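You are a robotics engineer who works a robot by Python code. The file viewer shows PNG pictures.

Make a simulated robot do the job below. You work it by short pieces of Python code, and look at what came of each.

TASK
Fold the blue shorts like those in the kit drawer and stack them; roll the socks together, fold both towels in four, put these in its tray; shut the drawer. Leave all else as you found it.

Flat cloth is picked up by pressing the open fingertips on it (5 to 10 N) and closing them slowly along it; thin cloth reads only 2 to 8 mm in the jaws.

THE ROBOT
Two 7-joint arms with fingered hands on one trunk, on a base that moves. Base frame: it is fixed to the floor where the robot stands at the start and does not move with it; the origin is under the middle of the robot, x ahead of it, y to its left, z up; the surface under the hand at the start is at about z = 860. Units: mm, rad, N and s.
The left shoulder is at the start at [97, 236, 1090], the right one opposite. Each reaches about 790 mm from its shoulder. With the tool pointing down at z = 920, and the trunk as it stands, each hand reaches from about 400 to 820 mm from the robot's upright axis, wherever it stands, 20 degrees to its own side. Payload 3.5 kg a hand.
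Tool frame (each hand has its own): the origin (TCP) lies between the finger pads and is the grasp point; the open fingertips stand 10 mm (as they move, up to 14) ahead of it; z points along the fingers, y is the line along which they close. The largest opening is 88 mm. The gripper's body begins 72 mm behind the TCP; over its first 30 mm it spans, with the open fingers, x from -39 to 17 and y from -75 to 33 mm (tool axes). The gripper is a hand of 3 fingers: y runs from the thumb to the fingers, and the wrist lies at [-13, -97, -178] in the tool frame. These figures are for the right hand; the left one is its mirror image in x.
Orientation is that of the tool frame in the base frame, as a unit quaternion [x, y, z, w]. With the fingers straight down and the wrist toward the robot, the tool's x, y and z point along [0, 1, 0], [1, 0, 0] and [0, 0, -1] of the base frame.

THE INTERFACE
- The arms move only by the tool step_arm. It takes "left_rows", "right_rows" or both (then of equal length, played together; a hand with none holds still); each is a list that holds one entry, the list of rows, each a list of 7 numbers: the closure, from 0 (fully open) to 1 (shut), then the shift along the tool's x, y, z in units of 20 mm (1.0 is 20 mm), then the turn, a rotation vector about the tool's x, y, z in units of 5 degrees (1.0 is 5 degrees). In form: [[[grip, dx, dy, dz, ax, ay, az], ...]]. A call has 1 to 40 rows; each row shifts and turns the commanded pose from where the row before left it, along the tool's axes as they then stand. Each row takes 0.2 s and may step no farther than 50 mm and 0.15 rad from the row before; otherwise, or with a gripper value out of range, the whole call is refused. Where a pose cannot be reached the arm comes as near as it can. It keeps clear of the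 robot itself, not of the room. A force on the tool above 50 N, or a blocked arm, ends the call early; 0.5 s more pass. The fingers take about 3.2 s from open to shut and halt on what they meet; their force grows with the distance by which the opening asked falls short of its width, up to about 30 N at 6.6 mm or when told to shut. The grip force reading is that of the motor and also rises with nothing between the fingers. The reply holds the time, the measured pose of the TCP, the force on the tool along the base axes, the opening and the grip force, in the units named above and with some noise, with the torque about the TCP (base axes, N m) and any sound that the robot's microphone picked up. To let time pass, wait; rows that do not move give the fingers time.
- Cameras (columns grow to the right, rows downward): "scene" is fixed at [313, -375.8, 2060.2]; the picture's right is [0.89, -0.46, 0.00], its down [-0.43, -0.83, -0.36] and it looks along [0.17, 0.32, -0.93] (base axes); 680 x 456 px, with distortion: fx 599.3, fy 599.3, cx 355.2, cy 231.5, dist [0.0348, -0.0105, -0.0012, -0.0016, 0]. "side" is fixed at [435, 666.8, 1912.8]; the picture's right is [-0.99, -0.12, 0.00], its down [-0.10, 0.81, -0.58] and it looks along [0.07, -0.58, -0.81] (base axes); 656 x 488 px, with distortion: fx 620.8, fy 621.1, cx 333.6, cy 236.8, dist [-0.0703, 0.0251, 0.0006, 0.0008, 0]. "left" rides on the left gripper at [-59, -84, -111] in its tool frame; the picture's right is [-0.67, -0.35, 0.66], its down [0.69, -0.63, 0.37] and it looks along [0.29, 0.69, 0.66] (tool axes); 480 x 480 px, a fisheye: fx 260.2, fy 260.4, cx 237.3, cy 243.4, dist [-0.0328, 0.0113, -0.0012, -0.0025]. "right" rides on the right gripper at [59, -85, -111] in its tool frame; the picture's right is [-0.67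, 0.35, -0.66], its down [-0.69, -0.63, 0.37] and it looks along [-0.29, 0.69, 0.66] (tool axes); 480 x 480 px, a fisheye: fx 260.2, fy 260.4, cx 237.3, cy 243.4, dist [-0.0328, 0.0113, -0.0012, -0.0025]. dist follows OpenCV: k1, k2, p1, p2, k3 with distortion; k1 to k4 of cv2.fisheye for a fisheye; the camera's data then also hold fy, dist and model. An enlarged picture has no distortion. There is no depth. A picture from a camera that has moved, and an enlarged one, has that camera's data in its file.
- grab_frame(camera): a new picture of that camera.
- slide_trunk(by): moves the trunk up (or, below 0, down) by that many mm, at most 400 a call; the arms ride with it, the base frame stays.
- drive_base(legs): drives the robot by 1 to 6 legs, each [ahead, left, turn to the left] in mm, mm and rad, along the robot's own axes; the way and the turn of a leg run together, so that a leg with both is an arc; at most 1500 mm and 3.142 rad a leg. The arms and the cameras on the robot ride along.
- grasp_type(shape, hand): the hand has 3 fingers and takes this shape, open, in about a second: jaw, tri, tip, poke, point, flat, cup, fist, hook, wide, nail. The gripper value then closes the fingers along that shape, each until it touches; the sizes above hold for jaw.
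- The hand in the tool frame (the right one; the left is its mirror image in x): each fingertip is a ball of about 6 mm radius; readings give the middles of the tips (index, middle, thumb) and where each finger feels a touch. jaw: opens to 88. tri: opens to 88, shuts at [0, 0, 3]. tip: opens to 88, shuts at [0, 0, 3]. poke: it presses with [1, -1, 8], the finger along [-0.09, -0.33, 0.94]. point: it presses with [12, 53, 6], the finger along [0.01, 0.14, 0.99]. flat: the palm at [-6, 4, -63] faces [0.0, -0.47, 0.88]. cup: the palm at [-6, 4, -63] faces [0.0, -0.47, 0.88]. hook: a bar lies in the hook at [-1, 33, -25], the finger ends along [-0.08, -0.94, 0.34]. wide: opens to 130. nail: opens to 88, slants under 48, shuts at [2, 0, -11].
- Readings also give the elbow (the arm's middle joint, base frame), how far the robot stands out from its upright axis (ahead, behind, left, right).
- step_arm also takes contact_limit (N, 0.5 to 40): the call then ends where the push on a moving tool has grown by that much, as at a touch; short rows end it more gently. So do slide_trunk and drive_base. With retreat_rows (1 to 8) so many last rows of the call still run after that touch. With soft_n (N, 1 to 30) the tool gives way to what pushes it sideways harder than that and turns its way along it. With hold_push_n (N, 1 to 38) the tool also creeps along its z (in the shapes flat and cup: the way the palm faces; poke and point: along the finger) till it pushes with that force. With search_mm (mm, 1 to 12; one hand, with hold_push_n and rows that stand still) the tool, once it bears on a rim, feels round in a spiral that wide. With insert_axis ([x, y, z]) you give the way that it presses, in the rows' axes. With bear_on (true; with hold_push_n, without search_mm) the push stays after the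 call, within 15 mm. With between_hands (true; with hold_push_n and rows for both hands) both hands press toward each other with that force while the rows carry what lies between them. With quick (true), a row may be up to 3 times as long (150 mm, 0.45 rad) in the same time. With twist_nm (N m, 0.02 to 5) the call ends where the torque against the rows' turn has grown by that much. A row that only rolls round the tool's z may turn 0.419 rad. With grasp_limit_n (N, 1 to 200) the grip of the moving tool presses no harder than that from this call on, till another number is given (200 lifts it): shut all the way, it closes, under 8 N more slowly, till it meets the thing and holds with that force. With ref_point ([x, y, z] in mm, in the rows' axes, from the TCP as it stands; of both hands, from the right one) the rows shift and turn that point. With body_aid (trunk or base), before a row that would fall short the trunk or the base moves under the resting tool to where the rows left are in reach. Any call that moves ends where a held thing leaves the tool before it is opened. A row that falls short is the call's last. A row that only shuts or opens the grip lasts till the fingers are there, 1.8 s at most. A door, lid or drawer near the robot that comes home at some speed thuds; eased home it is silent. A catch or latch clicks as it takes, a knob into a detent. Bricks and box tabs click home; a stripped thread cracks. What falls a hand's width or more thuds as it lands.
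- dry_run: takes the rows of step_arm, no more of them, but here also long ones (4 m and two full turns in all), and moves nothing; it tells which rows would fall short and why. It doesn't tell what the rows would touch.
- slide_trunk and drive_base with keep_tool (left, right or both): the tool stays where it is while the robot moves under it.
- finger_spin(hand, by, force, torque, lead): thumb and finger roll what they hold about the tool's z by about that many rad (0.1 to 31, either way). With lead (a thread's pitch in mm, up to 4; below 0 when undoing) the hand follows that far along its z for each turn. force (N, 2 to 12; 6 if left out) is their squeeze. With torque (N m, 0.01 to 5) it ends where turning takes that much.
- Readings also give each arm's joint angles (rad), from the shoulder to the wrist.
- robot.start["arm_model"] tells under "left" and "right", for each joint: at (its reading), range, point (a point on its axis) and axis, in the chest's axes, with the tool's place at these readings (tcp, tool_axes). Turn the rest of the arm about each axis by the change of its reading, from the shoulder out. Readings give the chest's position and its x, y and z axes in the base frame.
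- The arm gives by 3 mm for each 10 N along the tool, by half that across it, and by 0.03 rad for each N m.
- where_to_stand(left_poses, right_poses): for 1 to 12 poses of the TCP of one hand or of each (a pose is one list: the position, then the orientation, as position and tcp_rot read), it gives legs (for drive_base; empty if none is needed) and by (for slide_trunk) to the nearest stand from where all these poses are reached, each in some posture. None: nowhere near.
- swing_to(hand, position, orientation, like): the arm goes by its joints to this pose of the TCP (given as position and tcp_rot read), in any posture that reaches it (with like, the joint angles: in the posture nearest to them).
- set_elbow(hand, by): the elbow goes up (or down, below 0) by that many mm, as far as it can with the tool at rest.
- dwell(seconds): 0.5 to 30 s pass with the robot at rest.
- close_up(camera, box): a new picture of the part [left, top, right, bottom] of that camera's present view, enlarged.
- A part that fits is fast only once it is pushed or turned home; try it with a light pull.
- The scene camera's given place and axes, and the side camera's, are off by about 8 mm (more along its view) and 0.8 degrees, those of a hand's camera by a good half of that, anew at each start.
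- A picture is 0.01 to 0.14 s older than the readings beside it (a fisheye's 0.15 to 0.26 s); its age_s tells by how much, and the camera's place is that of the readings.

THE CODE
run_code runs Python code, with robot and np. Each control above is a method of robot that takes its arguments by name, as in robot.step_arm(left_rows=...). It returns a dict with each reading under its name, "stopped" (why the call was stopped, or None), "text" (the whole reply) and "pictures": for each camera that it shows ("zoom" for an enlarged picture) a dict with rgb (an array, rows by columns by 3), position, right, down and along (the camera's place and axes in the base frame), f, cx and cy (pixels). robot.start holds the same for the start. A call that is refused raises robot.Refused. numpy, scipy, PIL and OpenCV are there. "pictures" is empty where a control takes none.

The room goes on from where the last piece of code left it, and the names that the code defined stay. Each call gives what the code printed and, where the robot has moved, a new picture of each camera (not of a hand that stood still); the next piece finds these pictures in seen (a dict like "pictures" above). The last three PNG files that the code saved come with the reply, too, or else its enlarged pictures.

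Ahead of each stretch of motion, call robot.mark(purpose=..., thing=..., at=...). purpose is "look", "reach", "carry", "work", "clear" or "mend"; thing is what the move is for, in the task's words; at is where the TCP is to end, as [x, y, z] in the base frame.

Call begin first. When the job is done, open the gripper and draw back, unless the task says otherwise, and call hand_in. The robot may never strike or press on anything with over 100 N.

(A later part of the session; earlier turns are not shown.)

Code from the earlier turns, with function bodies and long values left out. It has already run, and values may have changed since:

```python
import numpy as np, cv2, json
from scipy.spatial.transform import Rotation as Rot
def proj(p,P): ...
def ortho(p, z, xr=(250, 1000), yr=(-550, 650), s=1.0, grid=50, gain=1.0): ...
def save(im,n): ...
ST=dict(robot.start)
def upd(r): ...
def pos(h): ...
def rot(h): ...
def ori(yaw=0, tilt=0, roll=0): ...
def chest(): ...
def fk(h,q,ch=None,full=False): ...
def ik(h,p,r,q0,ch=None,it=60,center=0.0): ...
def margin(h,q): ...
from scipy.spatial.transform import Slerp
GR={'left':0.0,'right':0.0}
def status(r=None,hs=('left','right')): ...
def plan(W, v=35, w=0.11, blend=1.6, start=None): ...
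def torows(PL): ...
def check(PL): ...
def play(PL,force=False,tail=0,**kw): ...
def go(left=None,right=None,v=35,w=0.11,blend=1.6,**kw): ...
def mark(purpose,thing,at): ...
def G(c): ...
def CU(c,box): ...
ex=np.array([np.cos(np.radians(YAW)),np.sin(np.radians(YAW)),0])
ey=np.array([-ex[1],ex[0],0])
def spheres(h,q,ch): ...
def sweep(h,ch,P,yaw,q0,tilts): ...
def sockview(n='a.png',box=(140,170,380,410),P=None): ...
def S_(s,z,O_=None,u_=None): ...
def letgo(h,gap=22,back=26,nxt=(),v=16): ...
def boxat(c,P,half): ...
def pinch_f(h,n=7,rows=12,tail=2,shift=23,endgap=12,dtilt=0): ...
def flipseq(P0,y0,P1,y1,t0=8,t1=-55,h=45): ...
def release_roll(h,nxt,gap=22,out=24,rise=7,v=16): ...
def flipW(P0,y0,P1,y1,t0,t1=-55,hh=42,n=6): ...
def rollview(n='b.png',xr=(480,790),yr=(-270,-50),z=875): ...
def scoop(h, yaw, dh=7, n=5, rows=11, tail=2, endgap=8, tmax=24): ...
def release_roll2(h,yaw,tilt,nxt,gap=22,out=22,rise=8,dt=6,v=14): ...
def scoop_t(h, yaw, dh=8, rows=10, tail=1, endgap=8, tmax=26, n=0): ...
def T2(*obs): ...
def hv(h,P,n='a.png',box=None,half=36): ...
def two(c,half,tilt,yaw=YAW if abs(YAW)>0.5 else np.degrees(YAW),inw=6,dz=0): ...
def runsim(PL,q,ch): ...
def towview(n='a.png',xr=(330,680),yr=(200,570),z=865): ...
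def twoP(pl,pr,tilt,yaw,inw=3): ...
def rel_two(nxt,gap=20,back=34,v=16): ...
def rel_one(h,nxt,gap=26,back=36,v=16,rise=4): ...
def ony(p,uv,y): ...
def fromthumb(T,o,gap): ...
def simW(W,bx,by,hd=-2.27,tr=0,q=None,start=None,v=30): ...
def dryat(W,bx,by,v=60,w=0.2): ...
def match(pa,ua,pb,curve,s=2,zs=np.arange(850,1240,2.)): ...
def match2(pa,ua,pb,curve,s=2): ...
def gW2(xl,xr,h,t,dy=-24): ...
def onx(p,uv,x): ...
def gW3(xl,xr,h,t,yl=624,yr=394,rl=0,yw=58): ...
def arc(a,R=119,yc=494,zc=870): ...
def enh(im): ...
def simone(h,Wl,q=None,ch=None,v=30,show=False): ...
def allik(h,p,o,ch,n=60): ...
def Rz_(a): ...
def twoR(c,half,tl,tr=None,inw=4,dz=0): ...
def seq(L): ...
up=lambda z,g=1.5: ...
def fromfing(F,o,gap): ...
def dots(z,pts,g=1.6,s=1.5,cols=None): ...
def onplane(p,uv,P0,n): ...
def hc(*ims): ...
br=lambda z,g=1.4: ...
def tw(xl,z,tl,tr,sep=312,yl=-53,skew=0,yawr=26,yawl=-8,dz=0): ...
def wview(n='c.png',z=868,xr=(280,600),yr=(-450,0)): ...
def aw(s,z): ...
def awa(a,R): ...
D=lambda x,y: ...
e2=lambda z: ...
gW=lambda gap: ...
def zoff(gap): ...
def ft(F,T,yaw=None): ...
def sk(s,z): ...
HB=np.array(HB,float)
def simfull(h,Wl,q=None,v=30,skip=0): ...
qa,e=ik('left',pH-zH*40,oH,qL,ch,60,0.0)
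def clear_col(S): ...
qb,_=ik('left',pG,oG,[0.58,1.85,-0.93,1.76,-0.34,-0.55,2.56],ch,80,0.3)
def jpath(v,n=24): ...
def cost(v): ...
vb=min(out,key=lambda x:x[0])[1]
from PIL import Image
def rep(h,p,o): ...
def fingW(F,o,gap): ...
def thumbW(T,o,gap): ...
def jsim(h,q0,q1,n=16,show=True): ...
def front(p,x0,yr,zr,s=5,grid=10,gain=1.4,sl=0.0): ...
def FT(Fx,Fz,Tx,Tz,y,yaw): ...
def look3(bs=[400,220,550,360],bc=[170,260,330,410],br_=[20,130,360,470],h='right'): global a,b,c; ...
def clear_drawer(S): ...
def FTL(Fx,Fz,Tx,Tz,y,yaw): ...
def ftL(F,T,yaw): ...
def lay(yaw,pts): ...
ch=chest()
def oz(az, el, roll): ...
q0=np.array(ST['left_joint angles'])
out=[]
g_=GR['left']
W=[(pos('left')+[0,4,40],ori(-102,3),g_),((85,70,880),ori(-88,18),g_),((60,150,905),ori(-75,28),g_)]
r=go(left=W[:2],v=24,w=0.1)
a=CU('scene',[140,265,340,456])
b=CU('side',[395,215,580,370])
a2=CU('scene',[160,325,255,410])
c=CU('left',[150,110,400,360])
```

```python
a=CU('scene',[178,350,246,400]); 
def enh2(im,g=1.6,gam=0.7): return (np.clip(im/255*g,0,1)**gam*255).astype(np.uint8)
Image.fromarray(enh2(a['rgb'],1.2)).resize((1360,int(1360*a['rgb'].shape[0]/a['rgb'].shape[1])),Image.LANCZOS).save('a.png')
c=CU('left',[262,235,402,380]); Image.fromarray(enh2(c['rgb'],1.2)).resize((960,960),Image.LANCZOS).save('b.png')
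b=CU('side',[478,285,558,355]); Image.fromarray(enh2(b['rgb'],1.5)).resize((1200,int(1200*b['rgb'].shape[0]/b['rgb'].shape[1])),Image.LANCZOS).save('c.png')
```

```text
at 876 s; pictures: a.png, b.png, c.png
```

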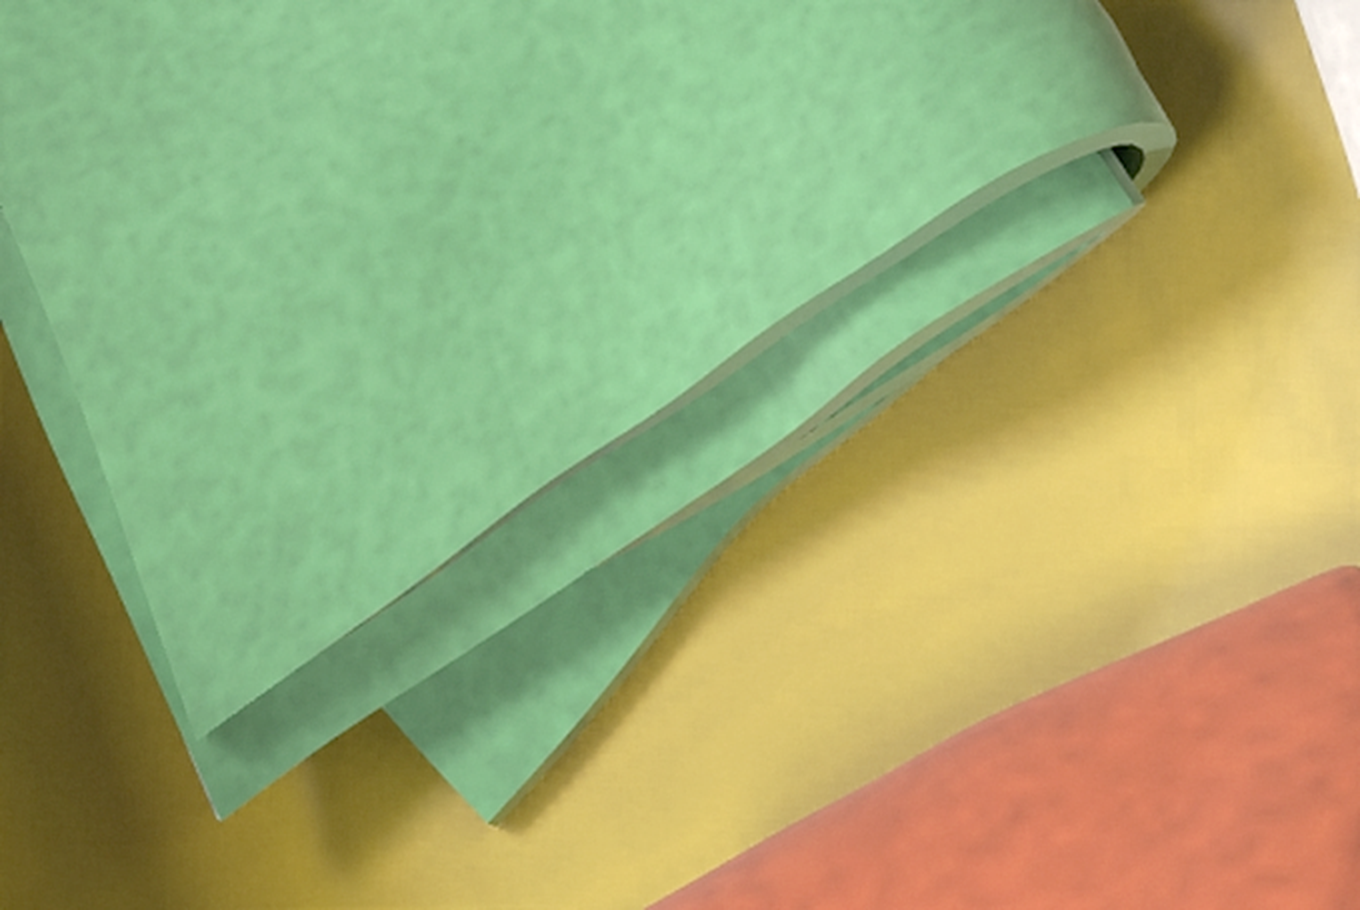

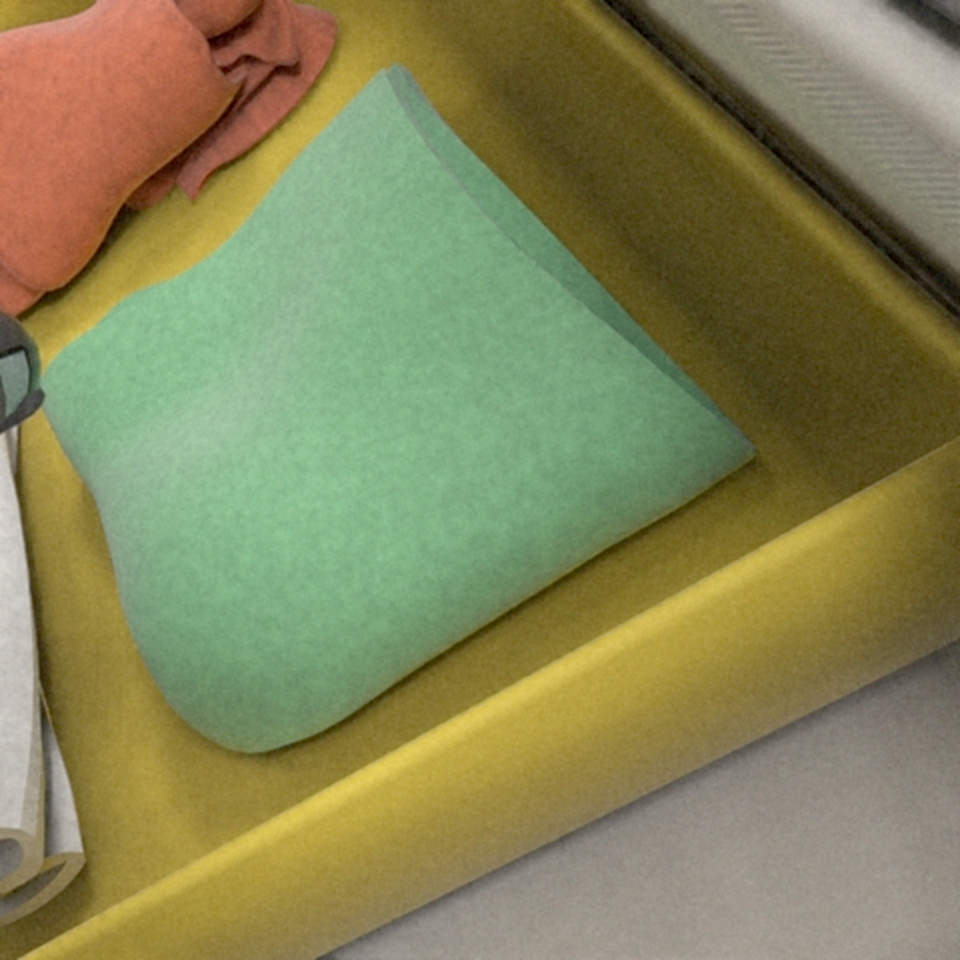

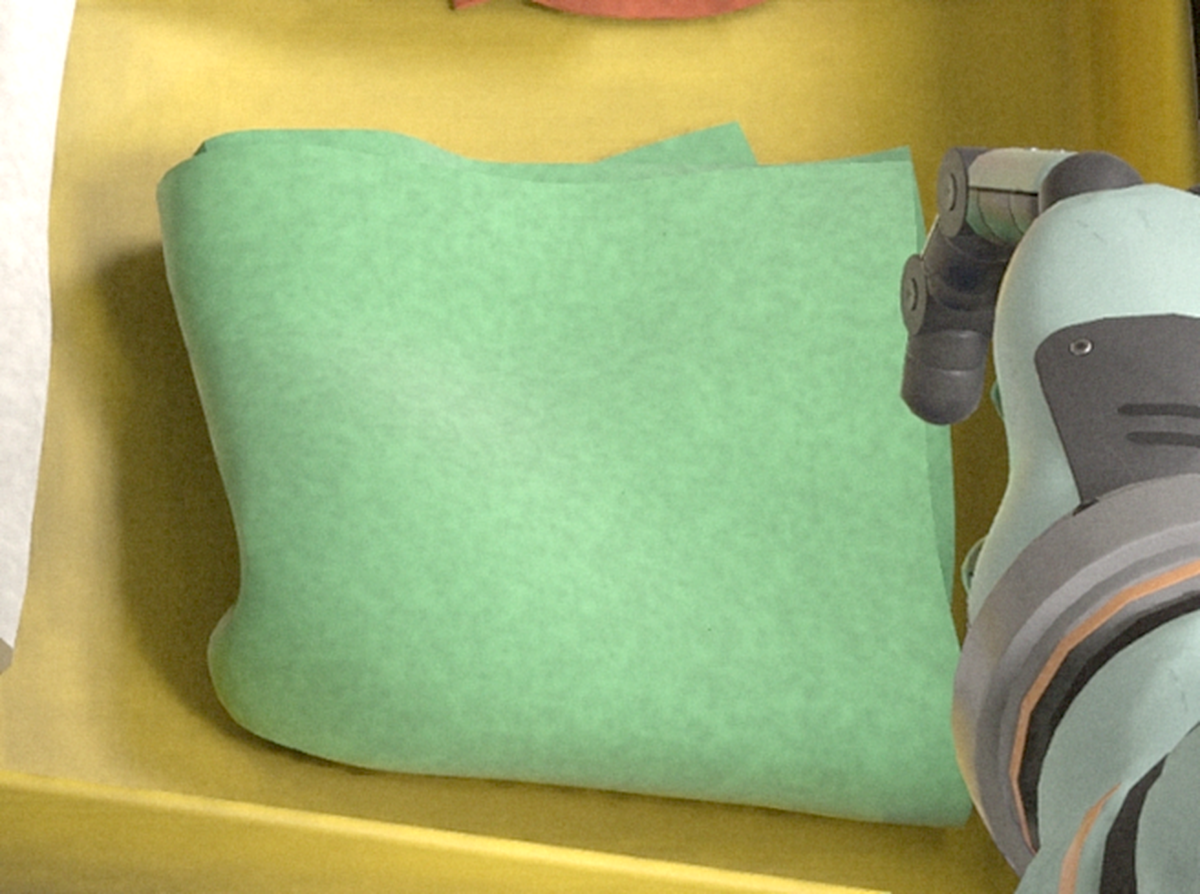

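```python
a=CU('scene',[208,356,244,383]); im=a['rgb'].astype(float); im=(im-im.min())/(im.max()-im.min())
Image.fromarray((im**0.8*255).astype(np.uint8)).resize((1360,int(1360*im.shape[0]/im.shape[1])),Image.LANCZOS).save('a.png')
g=G('right'); print(g['position'], proj(g,np.array([[69,-98,700.],[150,-75,715],[41,-87,716]])))
```

```text
[ 129.84663983 -287.4108378  1020.09706413] [[-1000. -1000.]
 [-1000. -1000.]
 [-1000. -1000.]]
at 876 s; pictures: a.png
```

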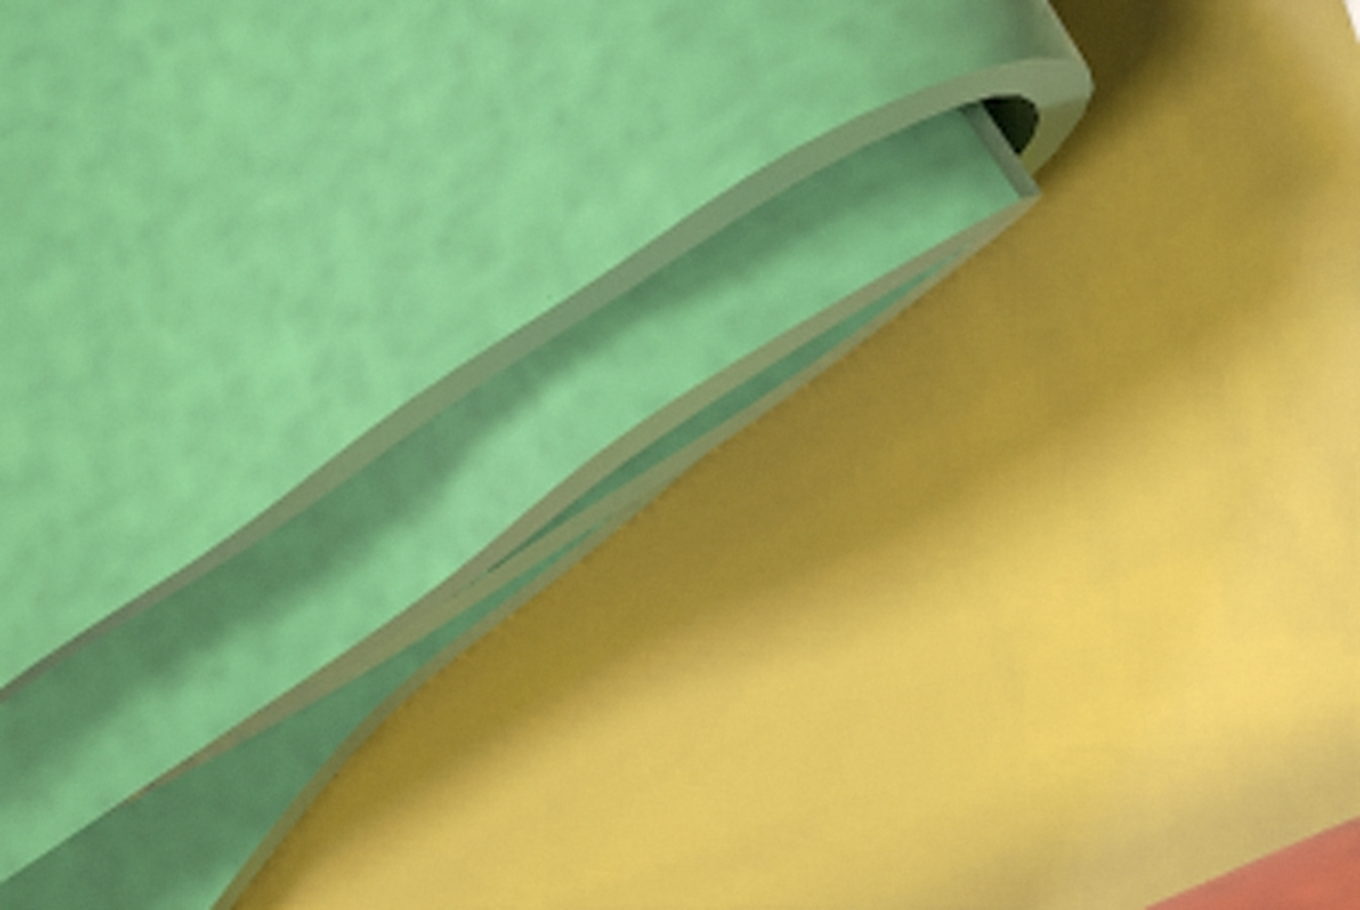

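```python
a=CU('scene',[85,150,290,320]); Image.fromarray(np.clip(a['rgb']*1.5,0,255).astype(np.uint8)).save('a.png')
b=CU('side',[390,355,580,488]); Image.fromarray(np.clip(b['rgb']*1.7,0,255).astype(np.uint8)).save('b.png')
ch=chest(); q0=np.array(ST['left_joint angles'])
def jsimL(q0,q1,n=13):
    for t in np.linspace(0,1,n):
        q=q0+(q1-q0)*t; p,R,pts,ax=fk('left',q,ch,True); S=spheres('left',q,ch); S=np.vstack([S,[*p,16]])
        print(round(t,2),'tcp',p.round(),'z',R[:,2].round(2),'cam',S[-2,:3].round(),'wr',pts[5].round(),'el',pts[3].round(),'dr',round(clear_drawer(S).min()))
for (pp,az,el,roll,seed) in (((-62,185,850),-22,33,60,[0.05,1.87,-1.27,2.2,0.48,1.2,-1.3]),((-62,185,850),-22,30,35,[0.05,1.87,-1.27,2.2,0.48,1.2,-1.3])):
    o=oz(az,el,roll); q1,e=ik('left',pp,o,seed,ch,100,0.3); print(q1.round(2),e,margin('left',q1)); jsimL(q0,q1)
    Wp=[((-52,185,800),o,1),((150,175,800),o,1),((345,165,800),oz(az+8,el,roll),1)]
    print(simfull('left',Wp[:1],q=q1),simone('left',Wp,q=q1))
```

```text
[-0.02  2.05 -1.29  2.33  0.47  1.39 -1.43] 1.1957001962935936e-13 0.1804915681968562
0.0 tcp [ 82.  70. 882.] z [ 0.01 -0.31 -0.95] cam [ 19. 190. 966.] wr [  90.  218. 1021.] el [-112.  389. 1134.] dr 83
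0.08 tcp [ 93.  99. 847.] z [ 0.11 -0.21 -0.97] cam [ 10. 202. 936.] wr [ 74. 232. 999.] el [-123.  392. 1134.] dr 74
0.17 tcp [ 99. 129. 818.] z [ 0.21 -0.11 -0.97] cam [  0. 216. 909.] wr [ 55. 245. 979.] el [-134.  395. 1135.] dr 50
0.25 tcp [101. 157. 798.] z [ 0.31 -0.02 -0.95] cam [-11. 231. 884.] wr [ 34. 257. 961.] el [-144.  397. 1138.] dr 25
0.33 tcp [ 99. 182. 784.] z [ 0.4   0.05 -0.91] cam [-24. 246. 863.] wr [ 12. 269. 945.] el [-153.  398. 1142.] dr 4
0.42 tcp [ 93. 202. 777.] z [ 0.49  0.1  -0.87] cam [-39. 260. 846.] wr [-11. 280. 933.] el [-161.  399. 1147.] dr -6
0.5 tcp [ 83. 215. 776.] z [ 0.58  0.12 -0.81] cam [-54. 273. 832.] wr [-35. 291. 922.] el [-168.  399. 1153.] dr 1
0.58 tcp [ 69. 222. 780.] z [ 0.65  0.1  -0.75] cam [-71. 283. 823.] wr [-60. 300. 915.] el [-174.  398. 1159.] dr -15
0.67 tcp [ 51. 222. 788.] z [ 0.71  0.06 -0.7 ] cam [-90. 290. 818.] wr [-86. 308. 910.] el [-179.  397. 1167.] dr -20
0.75 tcp [ 28. 217. 799.] z [ 0.76 -0.01 -0.65] cam [-111.  294.  817.] wr [-111.  316.  907.] el [-182.  395. 1174.] dr -28
0.83 tcp [  1. 208. 813.] z [ 0.79 -0.1  -0.61] cam [-133.  294.  819.] wr [-137.  322.  908.] el [-184.  393. 1182.] dr -27
0.92 tcp [-29. 197. 830.] z [ 0.79 -0.2  -0.57] cam [-158.  291.  824.] wr [-161.  328.  910.] el [-184.  390. 1190.] dr -13
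1.0 tcp [-62. 185. 850.] z [ 0.78 -0.31 -0.54] cam [-184.  287.  834.] wr [-185.  332.  915.] el [-183.  387. 1197.] dr 23
(array([ 0.  ,  1.86, -1.25,  2.2 ,  0.49,  1.27, -1.38]), {'marg': 0.2, 'err': 0.1, 'drawer': 25, 'env': 442, 'jump': 0.07, 'n': 4}) (array([ 0.95663744,  1.21340443, -1.23250803,  1.27283447,  0.33944086,
        0.66916918, -0.18540631]), 0.2, 0.2, np.float64(0.11), 49, 17)
[-0.15  1.88 -1.23  2.28  0.47  1.65 -1.36] 1.6019040886662272e-13 0.22859276639965653
0.0 tcp [ 82.  70. 882.] z [ 0.01 -0.31 -0.95] cam [ 19. 190. 966.] wr [  90.  218. 1021.] el [-112.  389. 1134.] dr 83
0.08 tcp [ 95.  95. 845.] z [ 0.11 -0.22 -0.97] cam [ 11. 198. 933.] wr [ 74. 230. 995.] el [-121.  392. 1130.] dr 75
0.17 tcp [102. 121. 814.] z [ 0.21 -0.14 -0.97] cam [  1. 208. 902.] wr [ 55. 241. 970.] el [-130.  395. 1127.] dr 43
0.25 tcp [106. 146. 791.] z [ 0.3  -0.06 -0.95] cam [-10. 218. 874.] wr [ 34. 252. 948.] el [-139.  398. 1126.] dr 15
0.33 tcp [104. 168. 775.] z [ 0.4   0.   -0.92] cam [-24. 229. 849.] wr [ 11. 263. 929.] el [-148.  400. 1125.] dr -10
0.42 tcp [ 99. 186. 767.] z [ 0.49  0.04 -0.87] cam [-39. 240. 828.] wr [-14. 272. 912.] el [-156.  401. 1126.] dr -12
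0.5 tcp [ 88. 198. 765.] z [ 0.57  0.05 -0.82] cam [-56. 248. 812.] wr [-40. 281. 898.] el [-164.  403. 1127.] dr -19
0.58 tcp [ 73. 204. 769.] z [ 0.65  0.04 -0.76] cam [-75. 255. 801.] wr [-68. 290. 887.] el [-172.  404. 1129.] dr -26
0.67 tcp [ 53. 205. 778.] z [ 0.71 -0.   -0.7 ] cam [-97. 258. 794.] wr [-97. 297. 879.] el [-178.  404. 1133.] dr -32
0.75 tcp [ 28. 202. 790.] z [ 0.76 -0.06 -0.65] cam [-121.  258.  792.] wr [-126.  304.  874.] el [-184.  404. 1136.] dr -28
0.83 tcp [  0. 196. 807.] z [ 0.79 -0.14 -0.6 ] cam [-147.  256.  795.] wr [-155.  309.  872.] el [-190.  404. 1141.] dr -27
0.92 tcp [-30. 190. 827.] z [ 0.8  -0.23 -0.55] cam [-176.  252.  803.] wr [-185.  314.  873.] el [-194.  404. 1145.] dr -12
1.0 tcp [-62. 185. 850.] z [ 0.8  -0.32 -0.5 ] cam [-205.  246.  816.] wr [-213.  317.  876.] el [-197.  403. 1150.] dr 23
(array([-0.1 ,  1.7 , -1.22,  2.13,  0.5 ,  1.54, -1.29]), {'marg': 0.25, 'err': 0.1, 'drawer': 26, 'env': 448, 'jump': 0.07, 'n': 4}) (array([ 0.82371476,  1.16046221, -1.14093721,  1.32244058,  0.85010891,
        0.73138876, -0.43089107]), 0.26, 0.2, np.float64(0.1), 55, 17)
at 876 s; pictures: a.png, b.png
```

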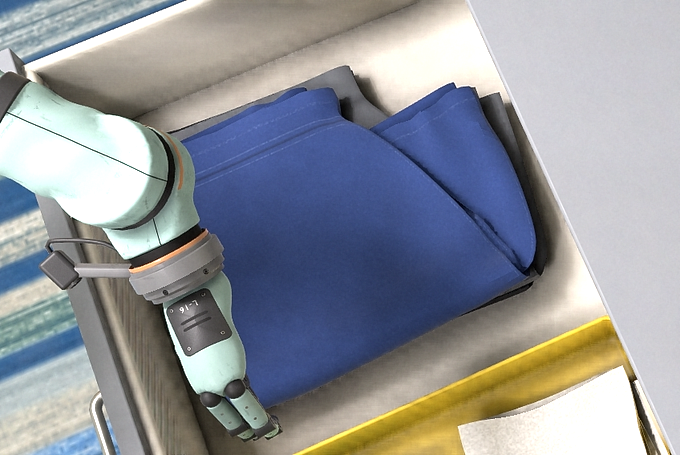

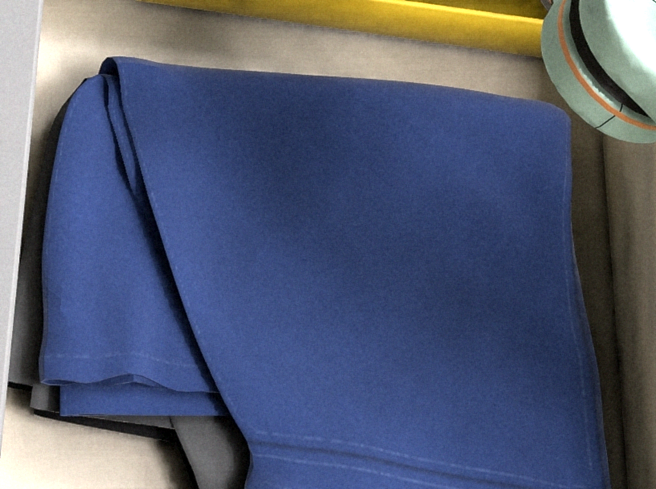

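```python
import time; t0=time.time(); res=[]
for yy in (170,230):
  for yaw in (-110,-90,-70,-50):
    for tilt in (-20,0,20):
      for roll in (-30,-45,30,45):
        o=ori(yaw,tilt,roll); zv=o.apply([0,0,1])
        if zv[0]<0.42: continue
        oM=Slerp([0,1],Rot.concatenate([rot('left'),o]))(0.6)
        W=[((15,yy-30,885),oM,1),((-58,yy,862),o,1),((-54,yy,805),o,1)]
        q,d=simfull('left',W)
        if d['err']<1: res.append((d['marg'],yy,yaw,tilt,roll,zv.round(2).tolist(),q.tolist(),d))
res.sort(key=lambda t:-t[0])
for x in res[:20]: print(x)
print(time.time()-t0)
```

```text
(0.02, 170, -110, 0, 45, [0.66, -0.24, -0.71], [-0.81, 0.92, 0.43, 2.38, 2.24, -1.08, -2.08], {'marg': 0.02, 'err': 0.1, 'drawer': 22, 'env': 250, 'jump': 0.9, 'n': 15})
(0.02, 170, -110, 20, 45, [0.58, -0.47, -0.66], [-0.73, 0.96, 0.34, 2.17, 2.69, -1.26, -2.17], {'marg': 0.02, 'err': 0.3, 'drawer': 20, 'env': 251, 'jump': 0.58, 'n': 13})
(0.02, 170, -90, 20, 30, [0.5, -0.3, -0.81], [-0.84, 0.99, 0.39, 2.3, 2.47, -0.94, -1.87], {'marg': 0.02, 'err': 0.2, 'drawer': 17, 'env': 254, 'jump': 0.85, 'n': 10})
(0.02, 170, -90, 20, 45, [0.71, -0.24, -0.66], [-0.86, 0.75, 0.37, 2.31, 2.48, -0.94, -2.16], {'marg': 0.02, 'err': 0.3, 'drawer': 24, 'env': 251, 'jump': 0.76, 'n': 14})
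(0.02, 230, -110, 0, 30, [0.47, -0.17, -0.87], [-0.75, 1.03, 0.56, 2.24, 2.36, -1.39, -1.77], {'marg': 0.02, 'err': 0.3, 'drawer': 18, 'env': 251, 'jump': 0.81, 'n': 12})
(0.02, 230, -110, 0, 45, [0.66, -0.24, -0.71], [-0.78, 0.85, 0.57, 2.21, 2.44, -1.36, -2.1], {'marg': 0.02, 'err': 0.3, 'drawer': 25, 'env': 250, 'jump': 0.69, 'n': 15})
(0.02, 230, -110, 20, 45, [0.58, -0.47, -0.66], [-0.59, 0.75, 0.54, 1.99, 2.76, -1.74, -1.87], {'marg': 0.02, 'err': 0.3, 'drawer': 22, 'env': 251, 'jump': 0.63, 'n': 13})
(0.02, 230, -90, 0, 30, [0.5, 0.0, -0.87], [-0.86, 0.91, 0.59, 2.36, 2.12, -1.1, -1.58], {'marg': 0.02, 'err': 0.3, 'drawer': 19, 'env': 252, 'jump': 1.3, 'n': 12})
(0.02, 230, -90, 20, 30, [0.5, -0.3, -0.81], [-0.8, 0.92, 0.51, 2.12, 2.62, -1.24, -1.83], {'marg': 0.02, 'err': 0.3, 'drawer': 19, 'env': 251, 'jump': 0.65, 'n': 12})
(0.02, 230, -90, 20, 45, [0.71, -0.24, -0.66], [-0.81, 0.71, 0.51, 2.14, 2.63, -1.21, -2.09], {'marg': 0.02, 'err': 0.3, 'drawer': 26, 'env': 252, 'jump': 0.73, 'n': 14})
(0.02, 230, -70, 20, 45, [0.75, 0.01, -0.66], [-0.89, 0.49, 0.5, 2.31, 2.35, -0.88, -2.04], {'marg': 0.02, 'err': 0.1, 'drawer': 27, 'env': 251, 'jump': 0.94, 'n': 16})
2.052774429321289
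at 876 s; pictures: none, as the robot has not moved
```

```python
def jclear(q0,q1,n=25):
    cd=999; zmin=9999; dev=0
    for t in np.linspace(0,1,n):
        q=q0+(q1-q0)*t; p,R,pts,ax=fk('left',q,ch,True); S=np.vstack([spheres('left',q,ch),[*p,18]]); cd=min(cd,clear_drawer(S).min()); zmin=min(zmin,p[2])
    return round(cd),round(zmin)
res=[]
for pp in [(x,y,z) for x in (-55,-20,10) for y in (170,220,270) for z in (890,920,950)]:
  for az in (-20,-35):
    for el in (25,38):
      for roll in (45,70,90):
        o=oz(az,el,roll); q1,e=ik('left',pp,o,[0.1,2.05,-1.29,2.3,0.5,1.0,-1.4],ch,60,0.3)
        if e>1 or margin('left',q1)<0.1: continue
        cd,zm=jclear(q0,q1); res.append((cd,zm,pp,az,el,roll,round(margin('left',q1),2),q1.round(2).tolist()))
res.sort(key=lambda t:-t[0])
for x in res[:25]: print(x)
```

```text
(80, 860, (10, 170, 950), -35, 38, 90, 0.16, [0.66, 2.4, -1.17, 2.35, -0.03, 1.09, -0.6])
(75, 857, (10, 220, 950), -35, 38, 90, 0.17, [0.62, 2.4, -1.23, 2.19, -0.12, 1.29, -0.71])
(70, 853, (10, 270, 950), -35, 38, 90, 0.2, [0.56, 2.37, -1.26, 2.01, -0.2, 1.49, -0.83])
(65, 852, (10, 170, 920), -35, 38, 90, 0.18, [0.51, 2.32, -1.12, 2.34, 0.03, 1.02, -0.7])
(65, 853, (10, 170, 950), -35, 38, 70, 0.16, [0.55, 2.38, -1.22, 2.35, 0.19, 1.19, -0.65])
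(63, 850, (-20, 270, 950), -35, 38, 90, 0.14, [0.55, 2.43, -1.35, 2.07, -0.21, 1.52, -0.94])
(61, 849, (10, 220, 920), -35, 38, 90, 0.24, [0.49, 2.33, -1.19, 2.18, -0.07, 1.23, -0.79])
(60, 848, (-20, 170, 920), -35, 38, 90, 0.11, [0.51, 2.4, -1.22, 2.4, 0.03, 1.06, -0.82])
(60, 848, (-20, 170, 950), -35, 38, 70, 0.11, [0.53, 2.44, -1.31, 2.41, 0.17, 1.25, -0.77])
(60, 851, (10, 170, 950), -35, 25, 90, 0.17, [0.56, 2.36, -1.25, 2.34, 0.12, 1.21, -1.05])
(59, 849, (10, 220, 950), -35, 38, 70, 0.2, [0.52, 2.37, -1.27, 2.18, 0.08, 1.4, -0.71])
(57, 846, (10, 270, 920), -35, 38, 90, 0.27, [0.45, 2.3, -1.22, 2.0, -0.15, 1.43, -0.89])
(56, 848, (10, 220, 950), -35, 25, 90, 0.22, [0.53, 2.35, -1.3, 2.17, 0.01, 1.42, -1.11])
(55, 842, (10, 220, 920), -20, 38, 90, 0.15, [0.49, 2.41, -1.29, 2.32, 0.25, 1.05, -0.87])
(55, 843, (10, 220, 950), -20, 38, 70, 0.11, [0.5, 2.46, -1.36, 2.34, 0.38, 1.25, -0.82])
(55, 846, (10, 270, 950), -35, 38, 70, 0.24, [0.48, 2.33, -1.3, 2.0, -0.03, 1.6, -0.77])
(54, 847, (-20, 170, 950), -35, 25, 90, 0.12, [0.54, 2.42, -1.34, 2.4, 0.09, 1.26, -1.16])
(54, 846, (10, 270, 950), -35, 25, 90, 0.26, [0.5, 2.31, -1.33, 1.99, -0.1, 1.62, -1.19])
(53, 844, (-20, 220, 920), -35, 38, 90, 0.18, [0.49, 2.39, -1.28, 2.24, -0.07, 1.26, -0.91])
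(51, 845, (-20, 220, 950), -35, 38, 70, 0.14, [0.49, 2.43, -1.36, 2.24, 0.05, 1.46, -0.82])
(49, 844, (-20, 220, 950), -35, 25, 90, 0.16, [0.51, 2.41, -1.38, 2.22, -0.02, 1.47, -1.22])
(49, 842, (10, 220, 950), -20, 25, 90, 0.13, [0.51, 2.44, -1.39, 2.33, 0.31, 1.26, -1.21])
(48, 841, (-20, 270, 920), -35, 38, 90, 0.21, [0.44, 2.36, -1.31, 2.06, -0.15, 1.45, -1.0])
(48, 844, (10, 170, 920), -35, 38, 70, 0.19, [0.42, 2.29, -1.16, 2.32, 0.24, 1.15, -0.74])
(48, 842, (10, 170, 950), -35, 38, 45, 0.13, [0.42, 2.34, -1.27, 2.38, 0.45, 1.32, -0.68])
at 876 s; pictures: none, as the robot has not moved
```

```python
pS=np.array([-20,220,920.]); oS=oz(-35,38,90); qS,e=ik('left',pS,oS,[0.49,2.39,-1.28,2.24,-0.07,1.26,-0.91],ch,60,0.3); print(qS.round(2),jclear(q0,qS))
oP=oz(-22,25,55)
def AB(a_,b_,z): return ex*a_+ey*b_+np.array([0,0,z])
Wd=[((-58,208,885),oz(-30,33,78),0.95),(AB(-68,185,845),oz(-25,28,64),0.95),(AB(-62,175,803),oP,0.95)]
print(simfull('left',Wd,q=qS), simone('left',Wd+[(AB(341,175,803),oP,0.95)],q=qS))
mark('reach','drawer',Wd[-1][0])
r=upd(robot.swing_to(hand='left',position=pS.tolist(),orientation=oS.as_quat().tolist(),like=qS.tolist()))
status(r,('left',))
print(simfull('left',Wd), check(plan({'left':Wd+[(AB(341,175,803),oP,0.95)]},20)))
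```

```text
[ 0.54  2.38 -1.32  2.24 -0.09  1.25 -0.87] (55, 845)
(array([ 0.5 ,  1.75, -1.86,  2.14,  0.41,  1.53, -1.59]), {'marg': 0.19, 'err': 0.1, 'drawer': 30, 'env': 406, 'jump': 0.1, 'n': 12}) (array([ 1.17567078,  1.13472107, -1.69407066,  1.07470272,  0.58349745,
        1.15004605, -0.51892046]), 0.19, 0.1, np.float64(0.14), 47, 29)
stopped: None | t 879.4 {}
left p [-19.6, 219.4, 920.1] F [3.0, -0.8, 0.5] gap 14.6 gf 0.1 q [0.52, 2.4, -1.31, 2.25, -0.08, 1.25, -0.89] el [-224.0, 336.0, 1285.0]
base [-311.5, -126.3, -0.047] trunk [-173.0, 282.0]
(array([ 0.48,  1.75, -1.83,  2.14,  0.41,  1.53, -1.58]), {'marg': 0.17, 'err': 0.1, 'drawer': 30, 'env': 410, 'jump': 0.1, 'n': 12}) ['every row is in reach']
at 879 s; pictures: scene, left, side
```

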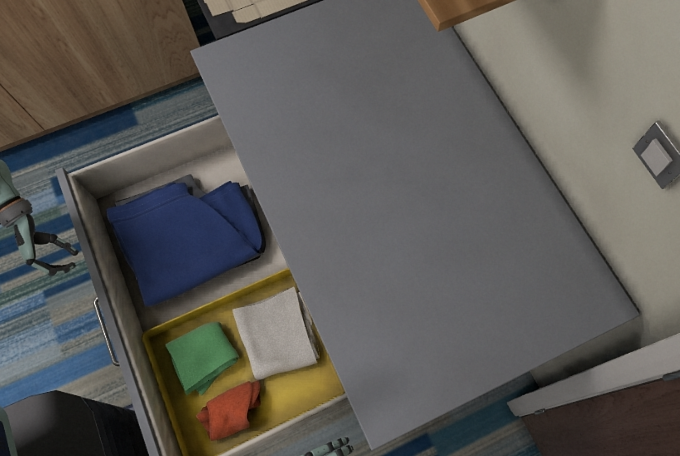

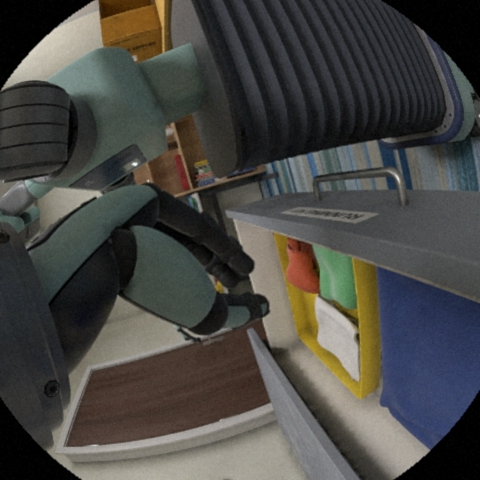

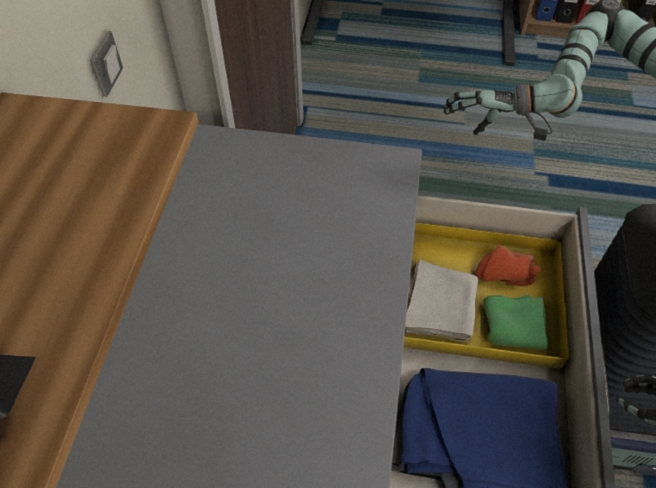

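```python
r=go(left=Wd,v=20,w=0.11,contact_limit=None) if False else go(left=Wd,v=20,w=0.11)
status(r,('left',))
if not r['stopped']:
    inc=[4,5,5,5,6,8,11,14,16]+[17]*16+[14,10,7,4,2]
    s=-62+np.cumsum(inc); print(s[-1],len(s))
    PL=[(AB(x,175,803),oP,0.95) for x in s]
    mark('work','drawer',AB(341,175,803))
    r=play({'left':PL})
    status(r,('left',)); print(r.get('heard'))
```

```text
stopped: None | t 881.9 {"left joints allow a turn about the tool's z of": [1.222, -2.269]}
left p [-55.9, 177.6, 803.1] F [3.1, -0.7, 2.9] gap 4.1 gf 0.1 q [0.45, 1.76, -1.81, 2.15, 0.4, 1.54, -1.59] el [-178.0, 407.0, 1113.0]
base [-311.5, -126.3, -0.047] trunk [-173.0, 282.0]
321 30
stopped: None | t 888.2 {'left_touch': [None, [13.7, 6.4, 9.5], None], "left joints allow a turn about the tool's z of": [2.094, -2.967]}
left p [324.0, 162.6, 802.2] F [-8.6, 1.0, 2.0] gap 4.1 gf 0.1 q [1.15, 1.22, -1.68, 1.23, 0.62, 1.12, -0.59] el [-18.0, 334.0, 1038.0]
base [-311.6, -126.3, -0.047] trunk [-173.0, 282.0]
None
at 888 s; pictures: scene, left, side
```

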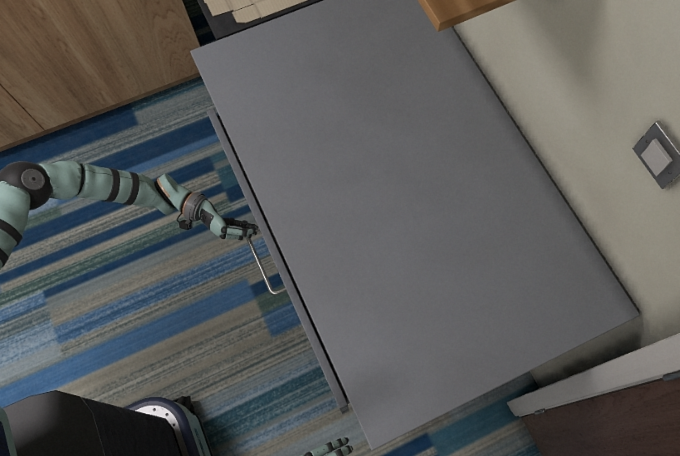

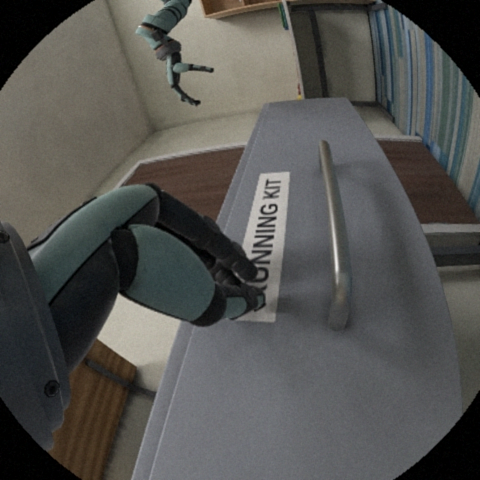

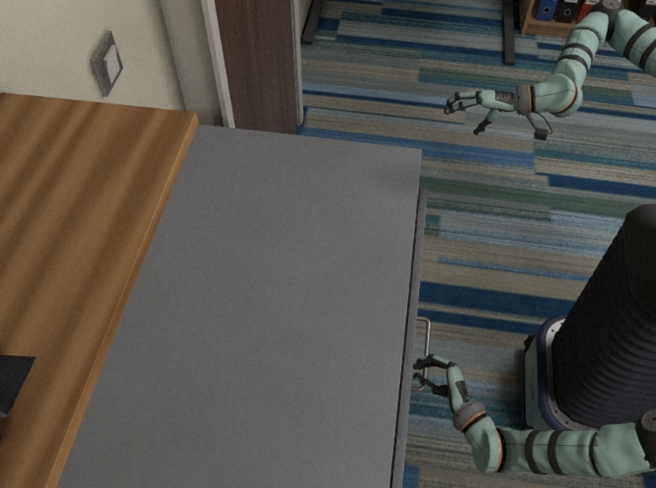

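```python
PL=[(AB(x,175,803),oP,0.95) for x in np.arange(321+1.7,356,1.7)]
RW=torows({'left':PL}); print(len(PL),np.round(RW['left'][0],3))
# rows relative to the commanded pose: straight along the runner
d=oP.inv().apply(ex)*1.7/20
rows=[[0.95,*d.tolist(),0,0,0]]*20
r=upd(robot.step_arm(left_rows=[rows],contact_limit=9))
status(r,('left',)); print(pos('left')@ex, r.get('heard'))
s2=CU('scene',[215,200,325,330]); s1=CU('side',[380,290,470,410])
print(T2((s2,(0,0),1),(s1,(0,0),1)) if False else '')
save(hc(ortho(s2,750.5,(290,390),(10,220),4,10,1.5),ortho(s1,750.5,(290,390),(10,220),4,10,1.5)),'a.png'); print(HB)
```

```text
20 [ 0.95   0.164  0.021  0.217 -0.005  0.051  0.027]
stopped: stopped in row 17 (left hand): the force on the tool changed by as much as was asked; the commanded pose now lies on the row's line, as far along as the tool got | t 892.1 {'left_touch': [None, [12.7, 6.7, 10.4], None], "left joints allow a turn about the tool's z of": [2.094, -2.793], 'stopped in row 17 (left hand)': "the force on the tool changed by as much as was asked; the commanded pose now lies on the row's line, as far along as the tool got"}
left p [346.9, 161.2, 802.0] F [-6.2, -1.1, 0.8] gap 3.4 gf 0.2 q [1.17, 1.15, -1.68, 1.1, 0.58, 1.14, -0.52] el [-4.0, 319.0, 1029.0]
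base [-311.4, -126.3, -0.047] trunk [-173.0, 281.0]
340.24286959874956 None

[328.3 115.  750.5]
at 892 s; pictures: scene, left, side, a.png
```

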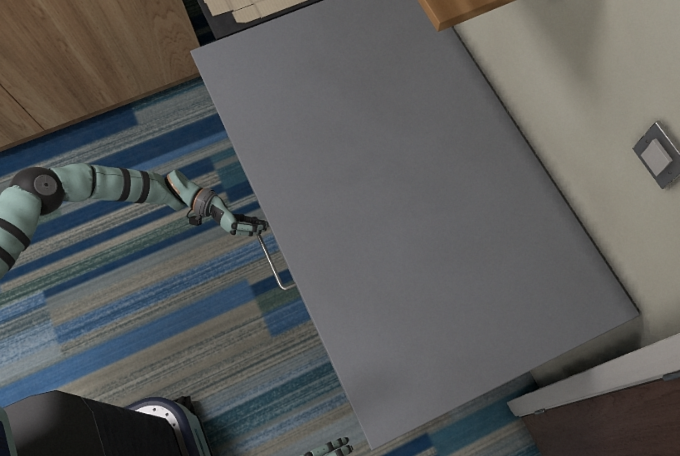

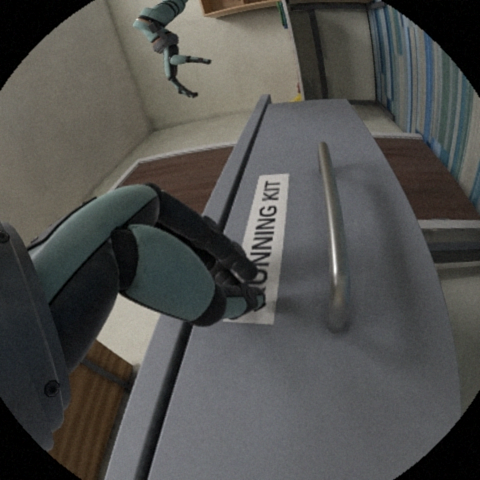

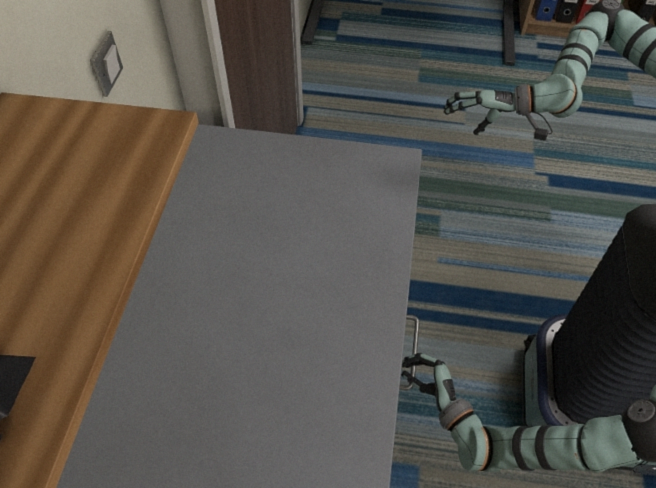

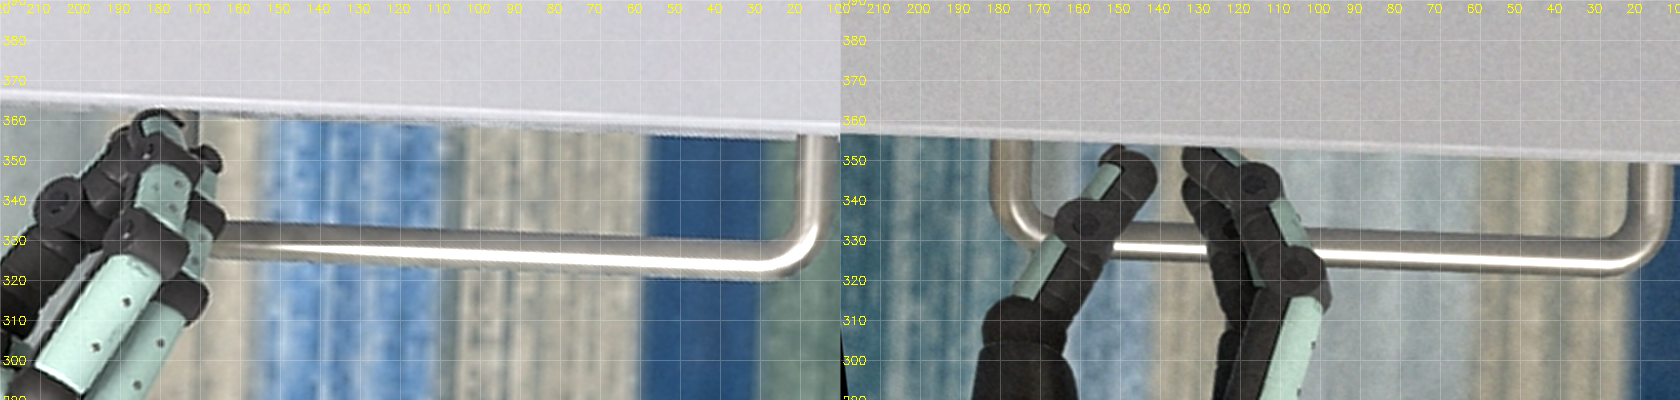

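```python
p=pos('left')
W=[(p-ex*35+[0,0,5],oP,0.9),(AB(235,215,870),oz(-18,32,50),0.0),(AB(205,245,930),oz(-14,38,45),0.0)]
print(simone('left',W))
mark('clear','drawer',W[-1][0])
r=play(plan({'left':W},14,0.08),tail=2)
status(r)
s2=CU('scene',[215,200,325,330]); s1=CU('side',[380,290,470,410])
save(hc(ortho(s2,750.5,(290,390),(10,220),4,10,1.5),ortho(s1,750.5,(290,390),(10,220),4,10,1.5)),'a.png')
```

```text
(array([ 1.25572418,  1.90058988, -1.67636299,  1.92872431,  0.80704691,
        0.73315906, -0.26753959]), 0.58, 0.1, np.float64(0.15), 60, 9)
stopped: None | t 896.0 {'left_mean force': [3.08, -1.67, -1.01], 'right_mean force': [0.7, 0.66, 1.54], "left joints allow a turn about the tool's z of": [3.491, -2.094]}
left p [217.2, 235.1, 929.9] F [2.9, -1.8, -1.2] gap 80.9 gf 0.0 q [1.18, 1.91, -1.6, 1.95, 0.84, 0.72, -0.29] el [-162.0, 394.0, 1172.0]
right p [266.4, -344.5, 985.2] F [0.7, 0.7, 1.5] gap 77.9 gf 0.0 q [1.28, 1.27, -1.08, 2.24, 0.6, -1.43, 1.93] el [-52.0, -613.0, 1086.0]
base [-311.5, -126.3, -0.047] trunk [-173.0, 281.0]
at 896 s; pictures: scene, left, side, a.png
```

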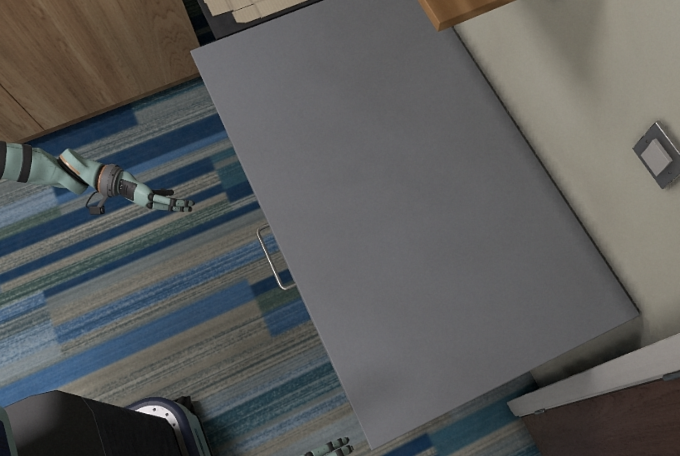

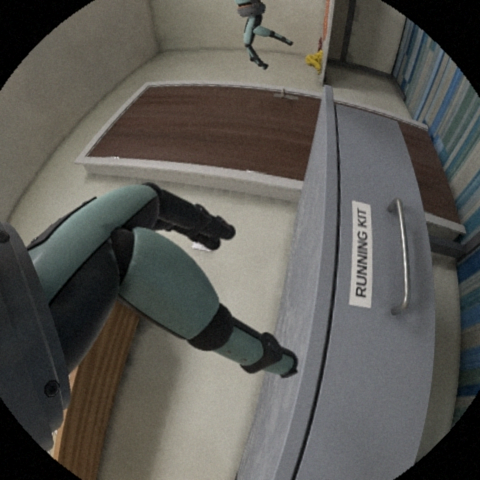

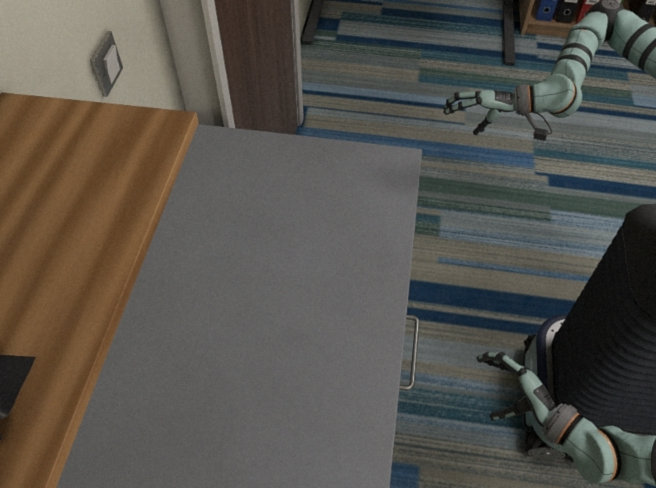

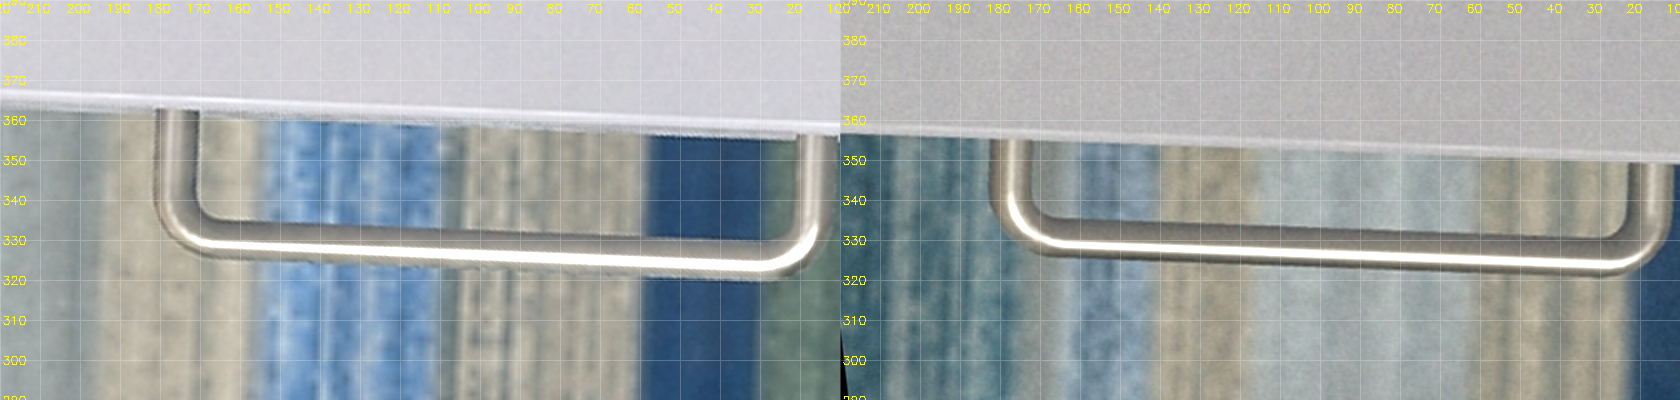

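```python
p0=robot.start['pictures']
save(hc(p0['scene']['rgb'],G('scene')['rgb']),'a.png'); save(hc(p0['side']['rgb'],G('side')['rgb']),'b.png')
```

```text
at 898 s; pictures: a.png, b.png
```

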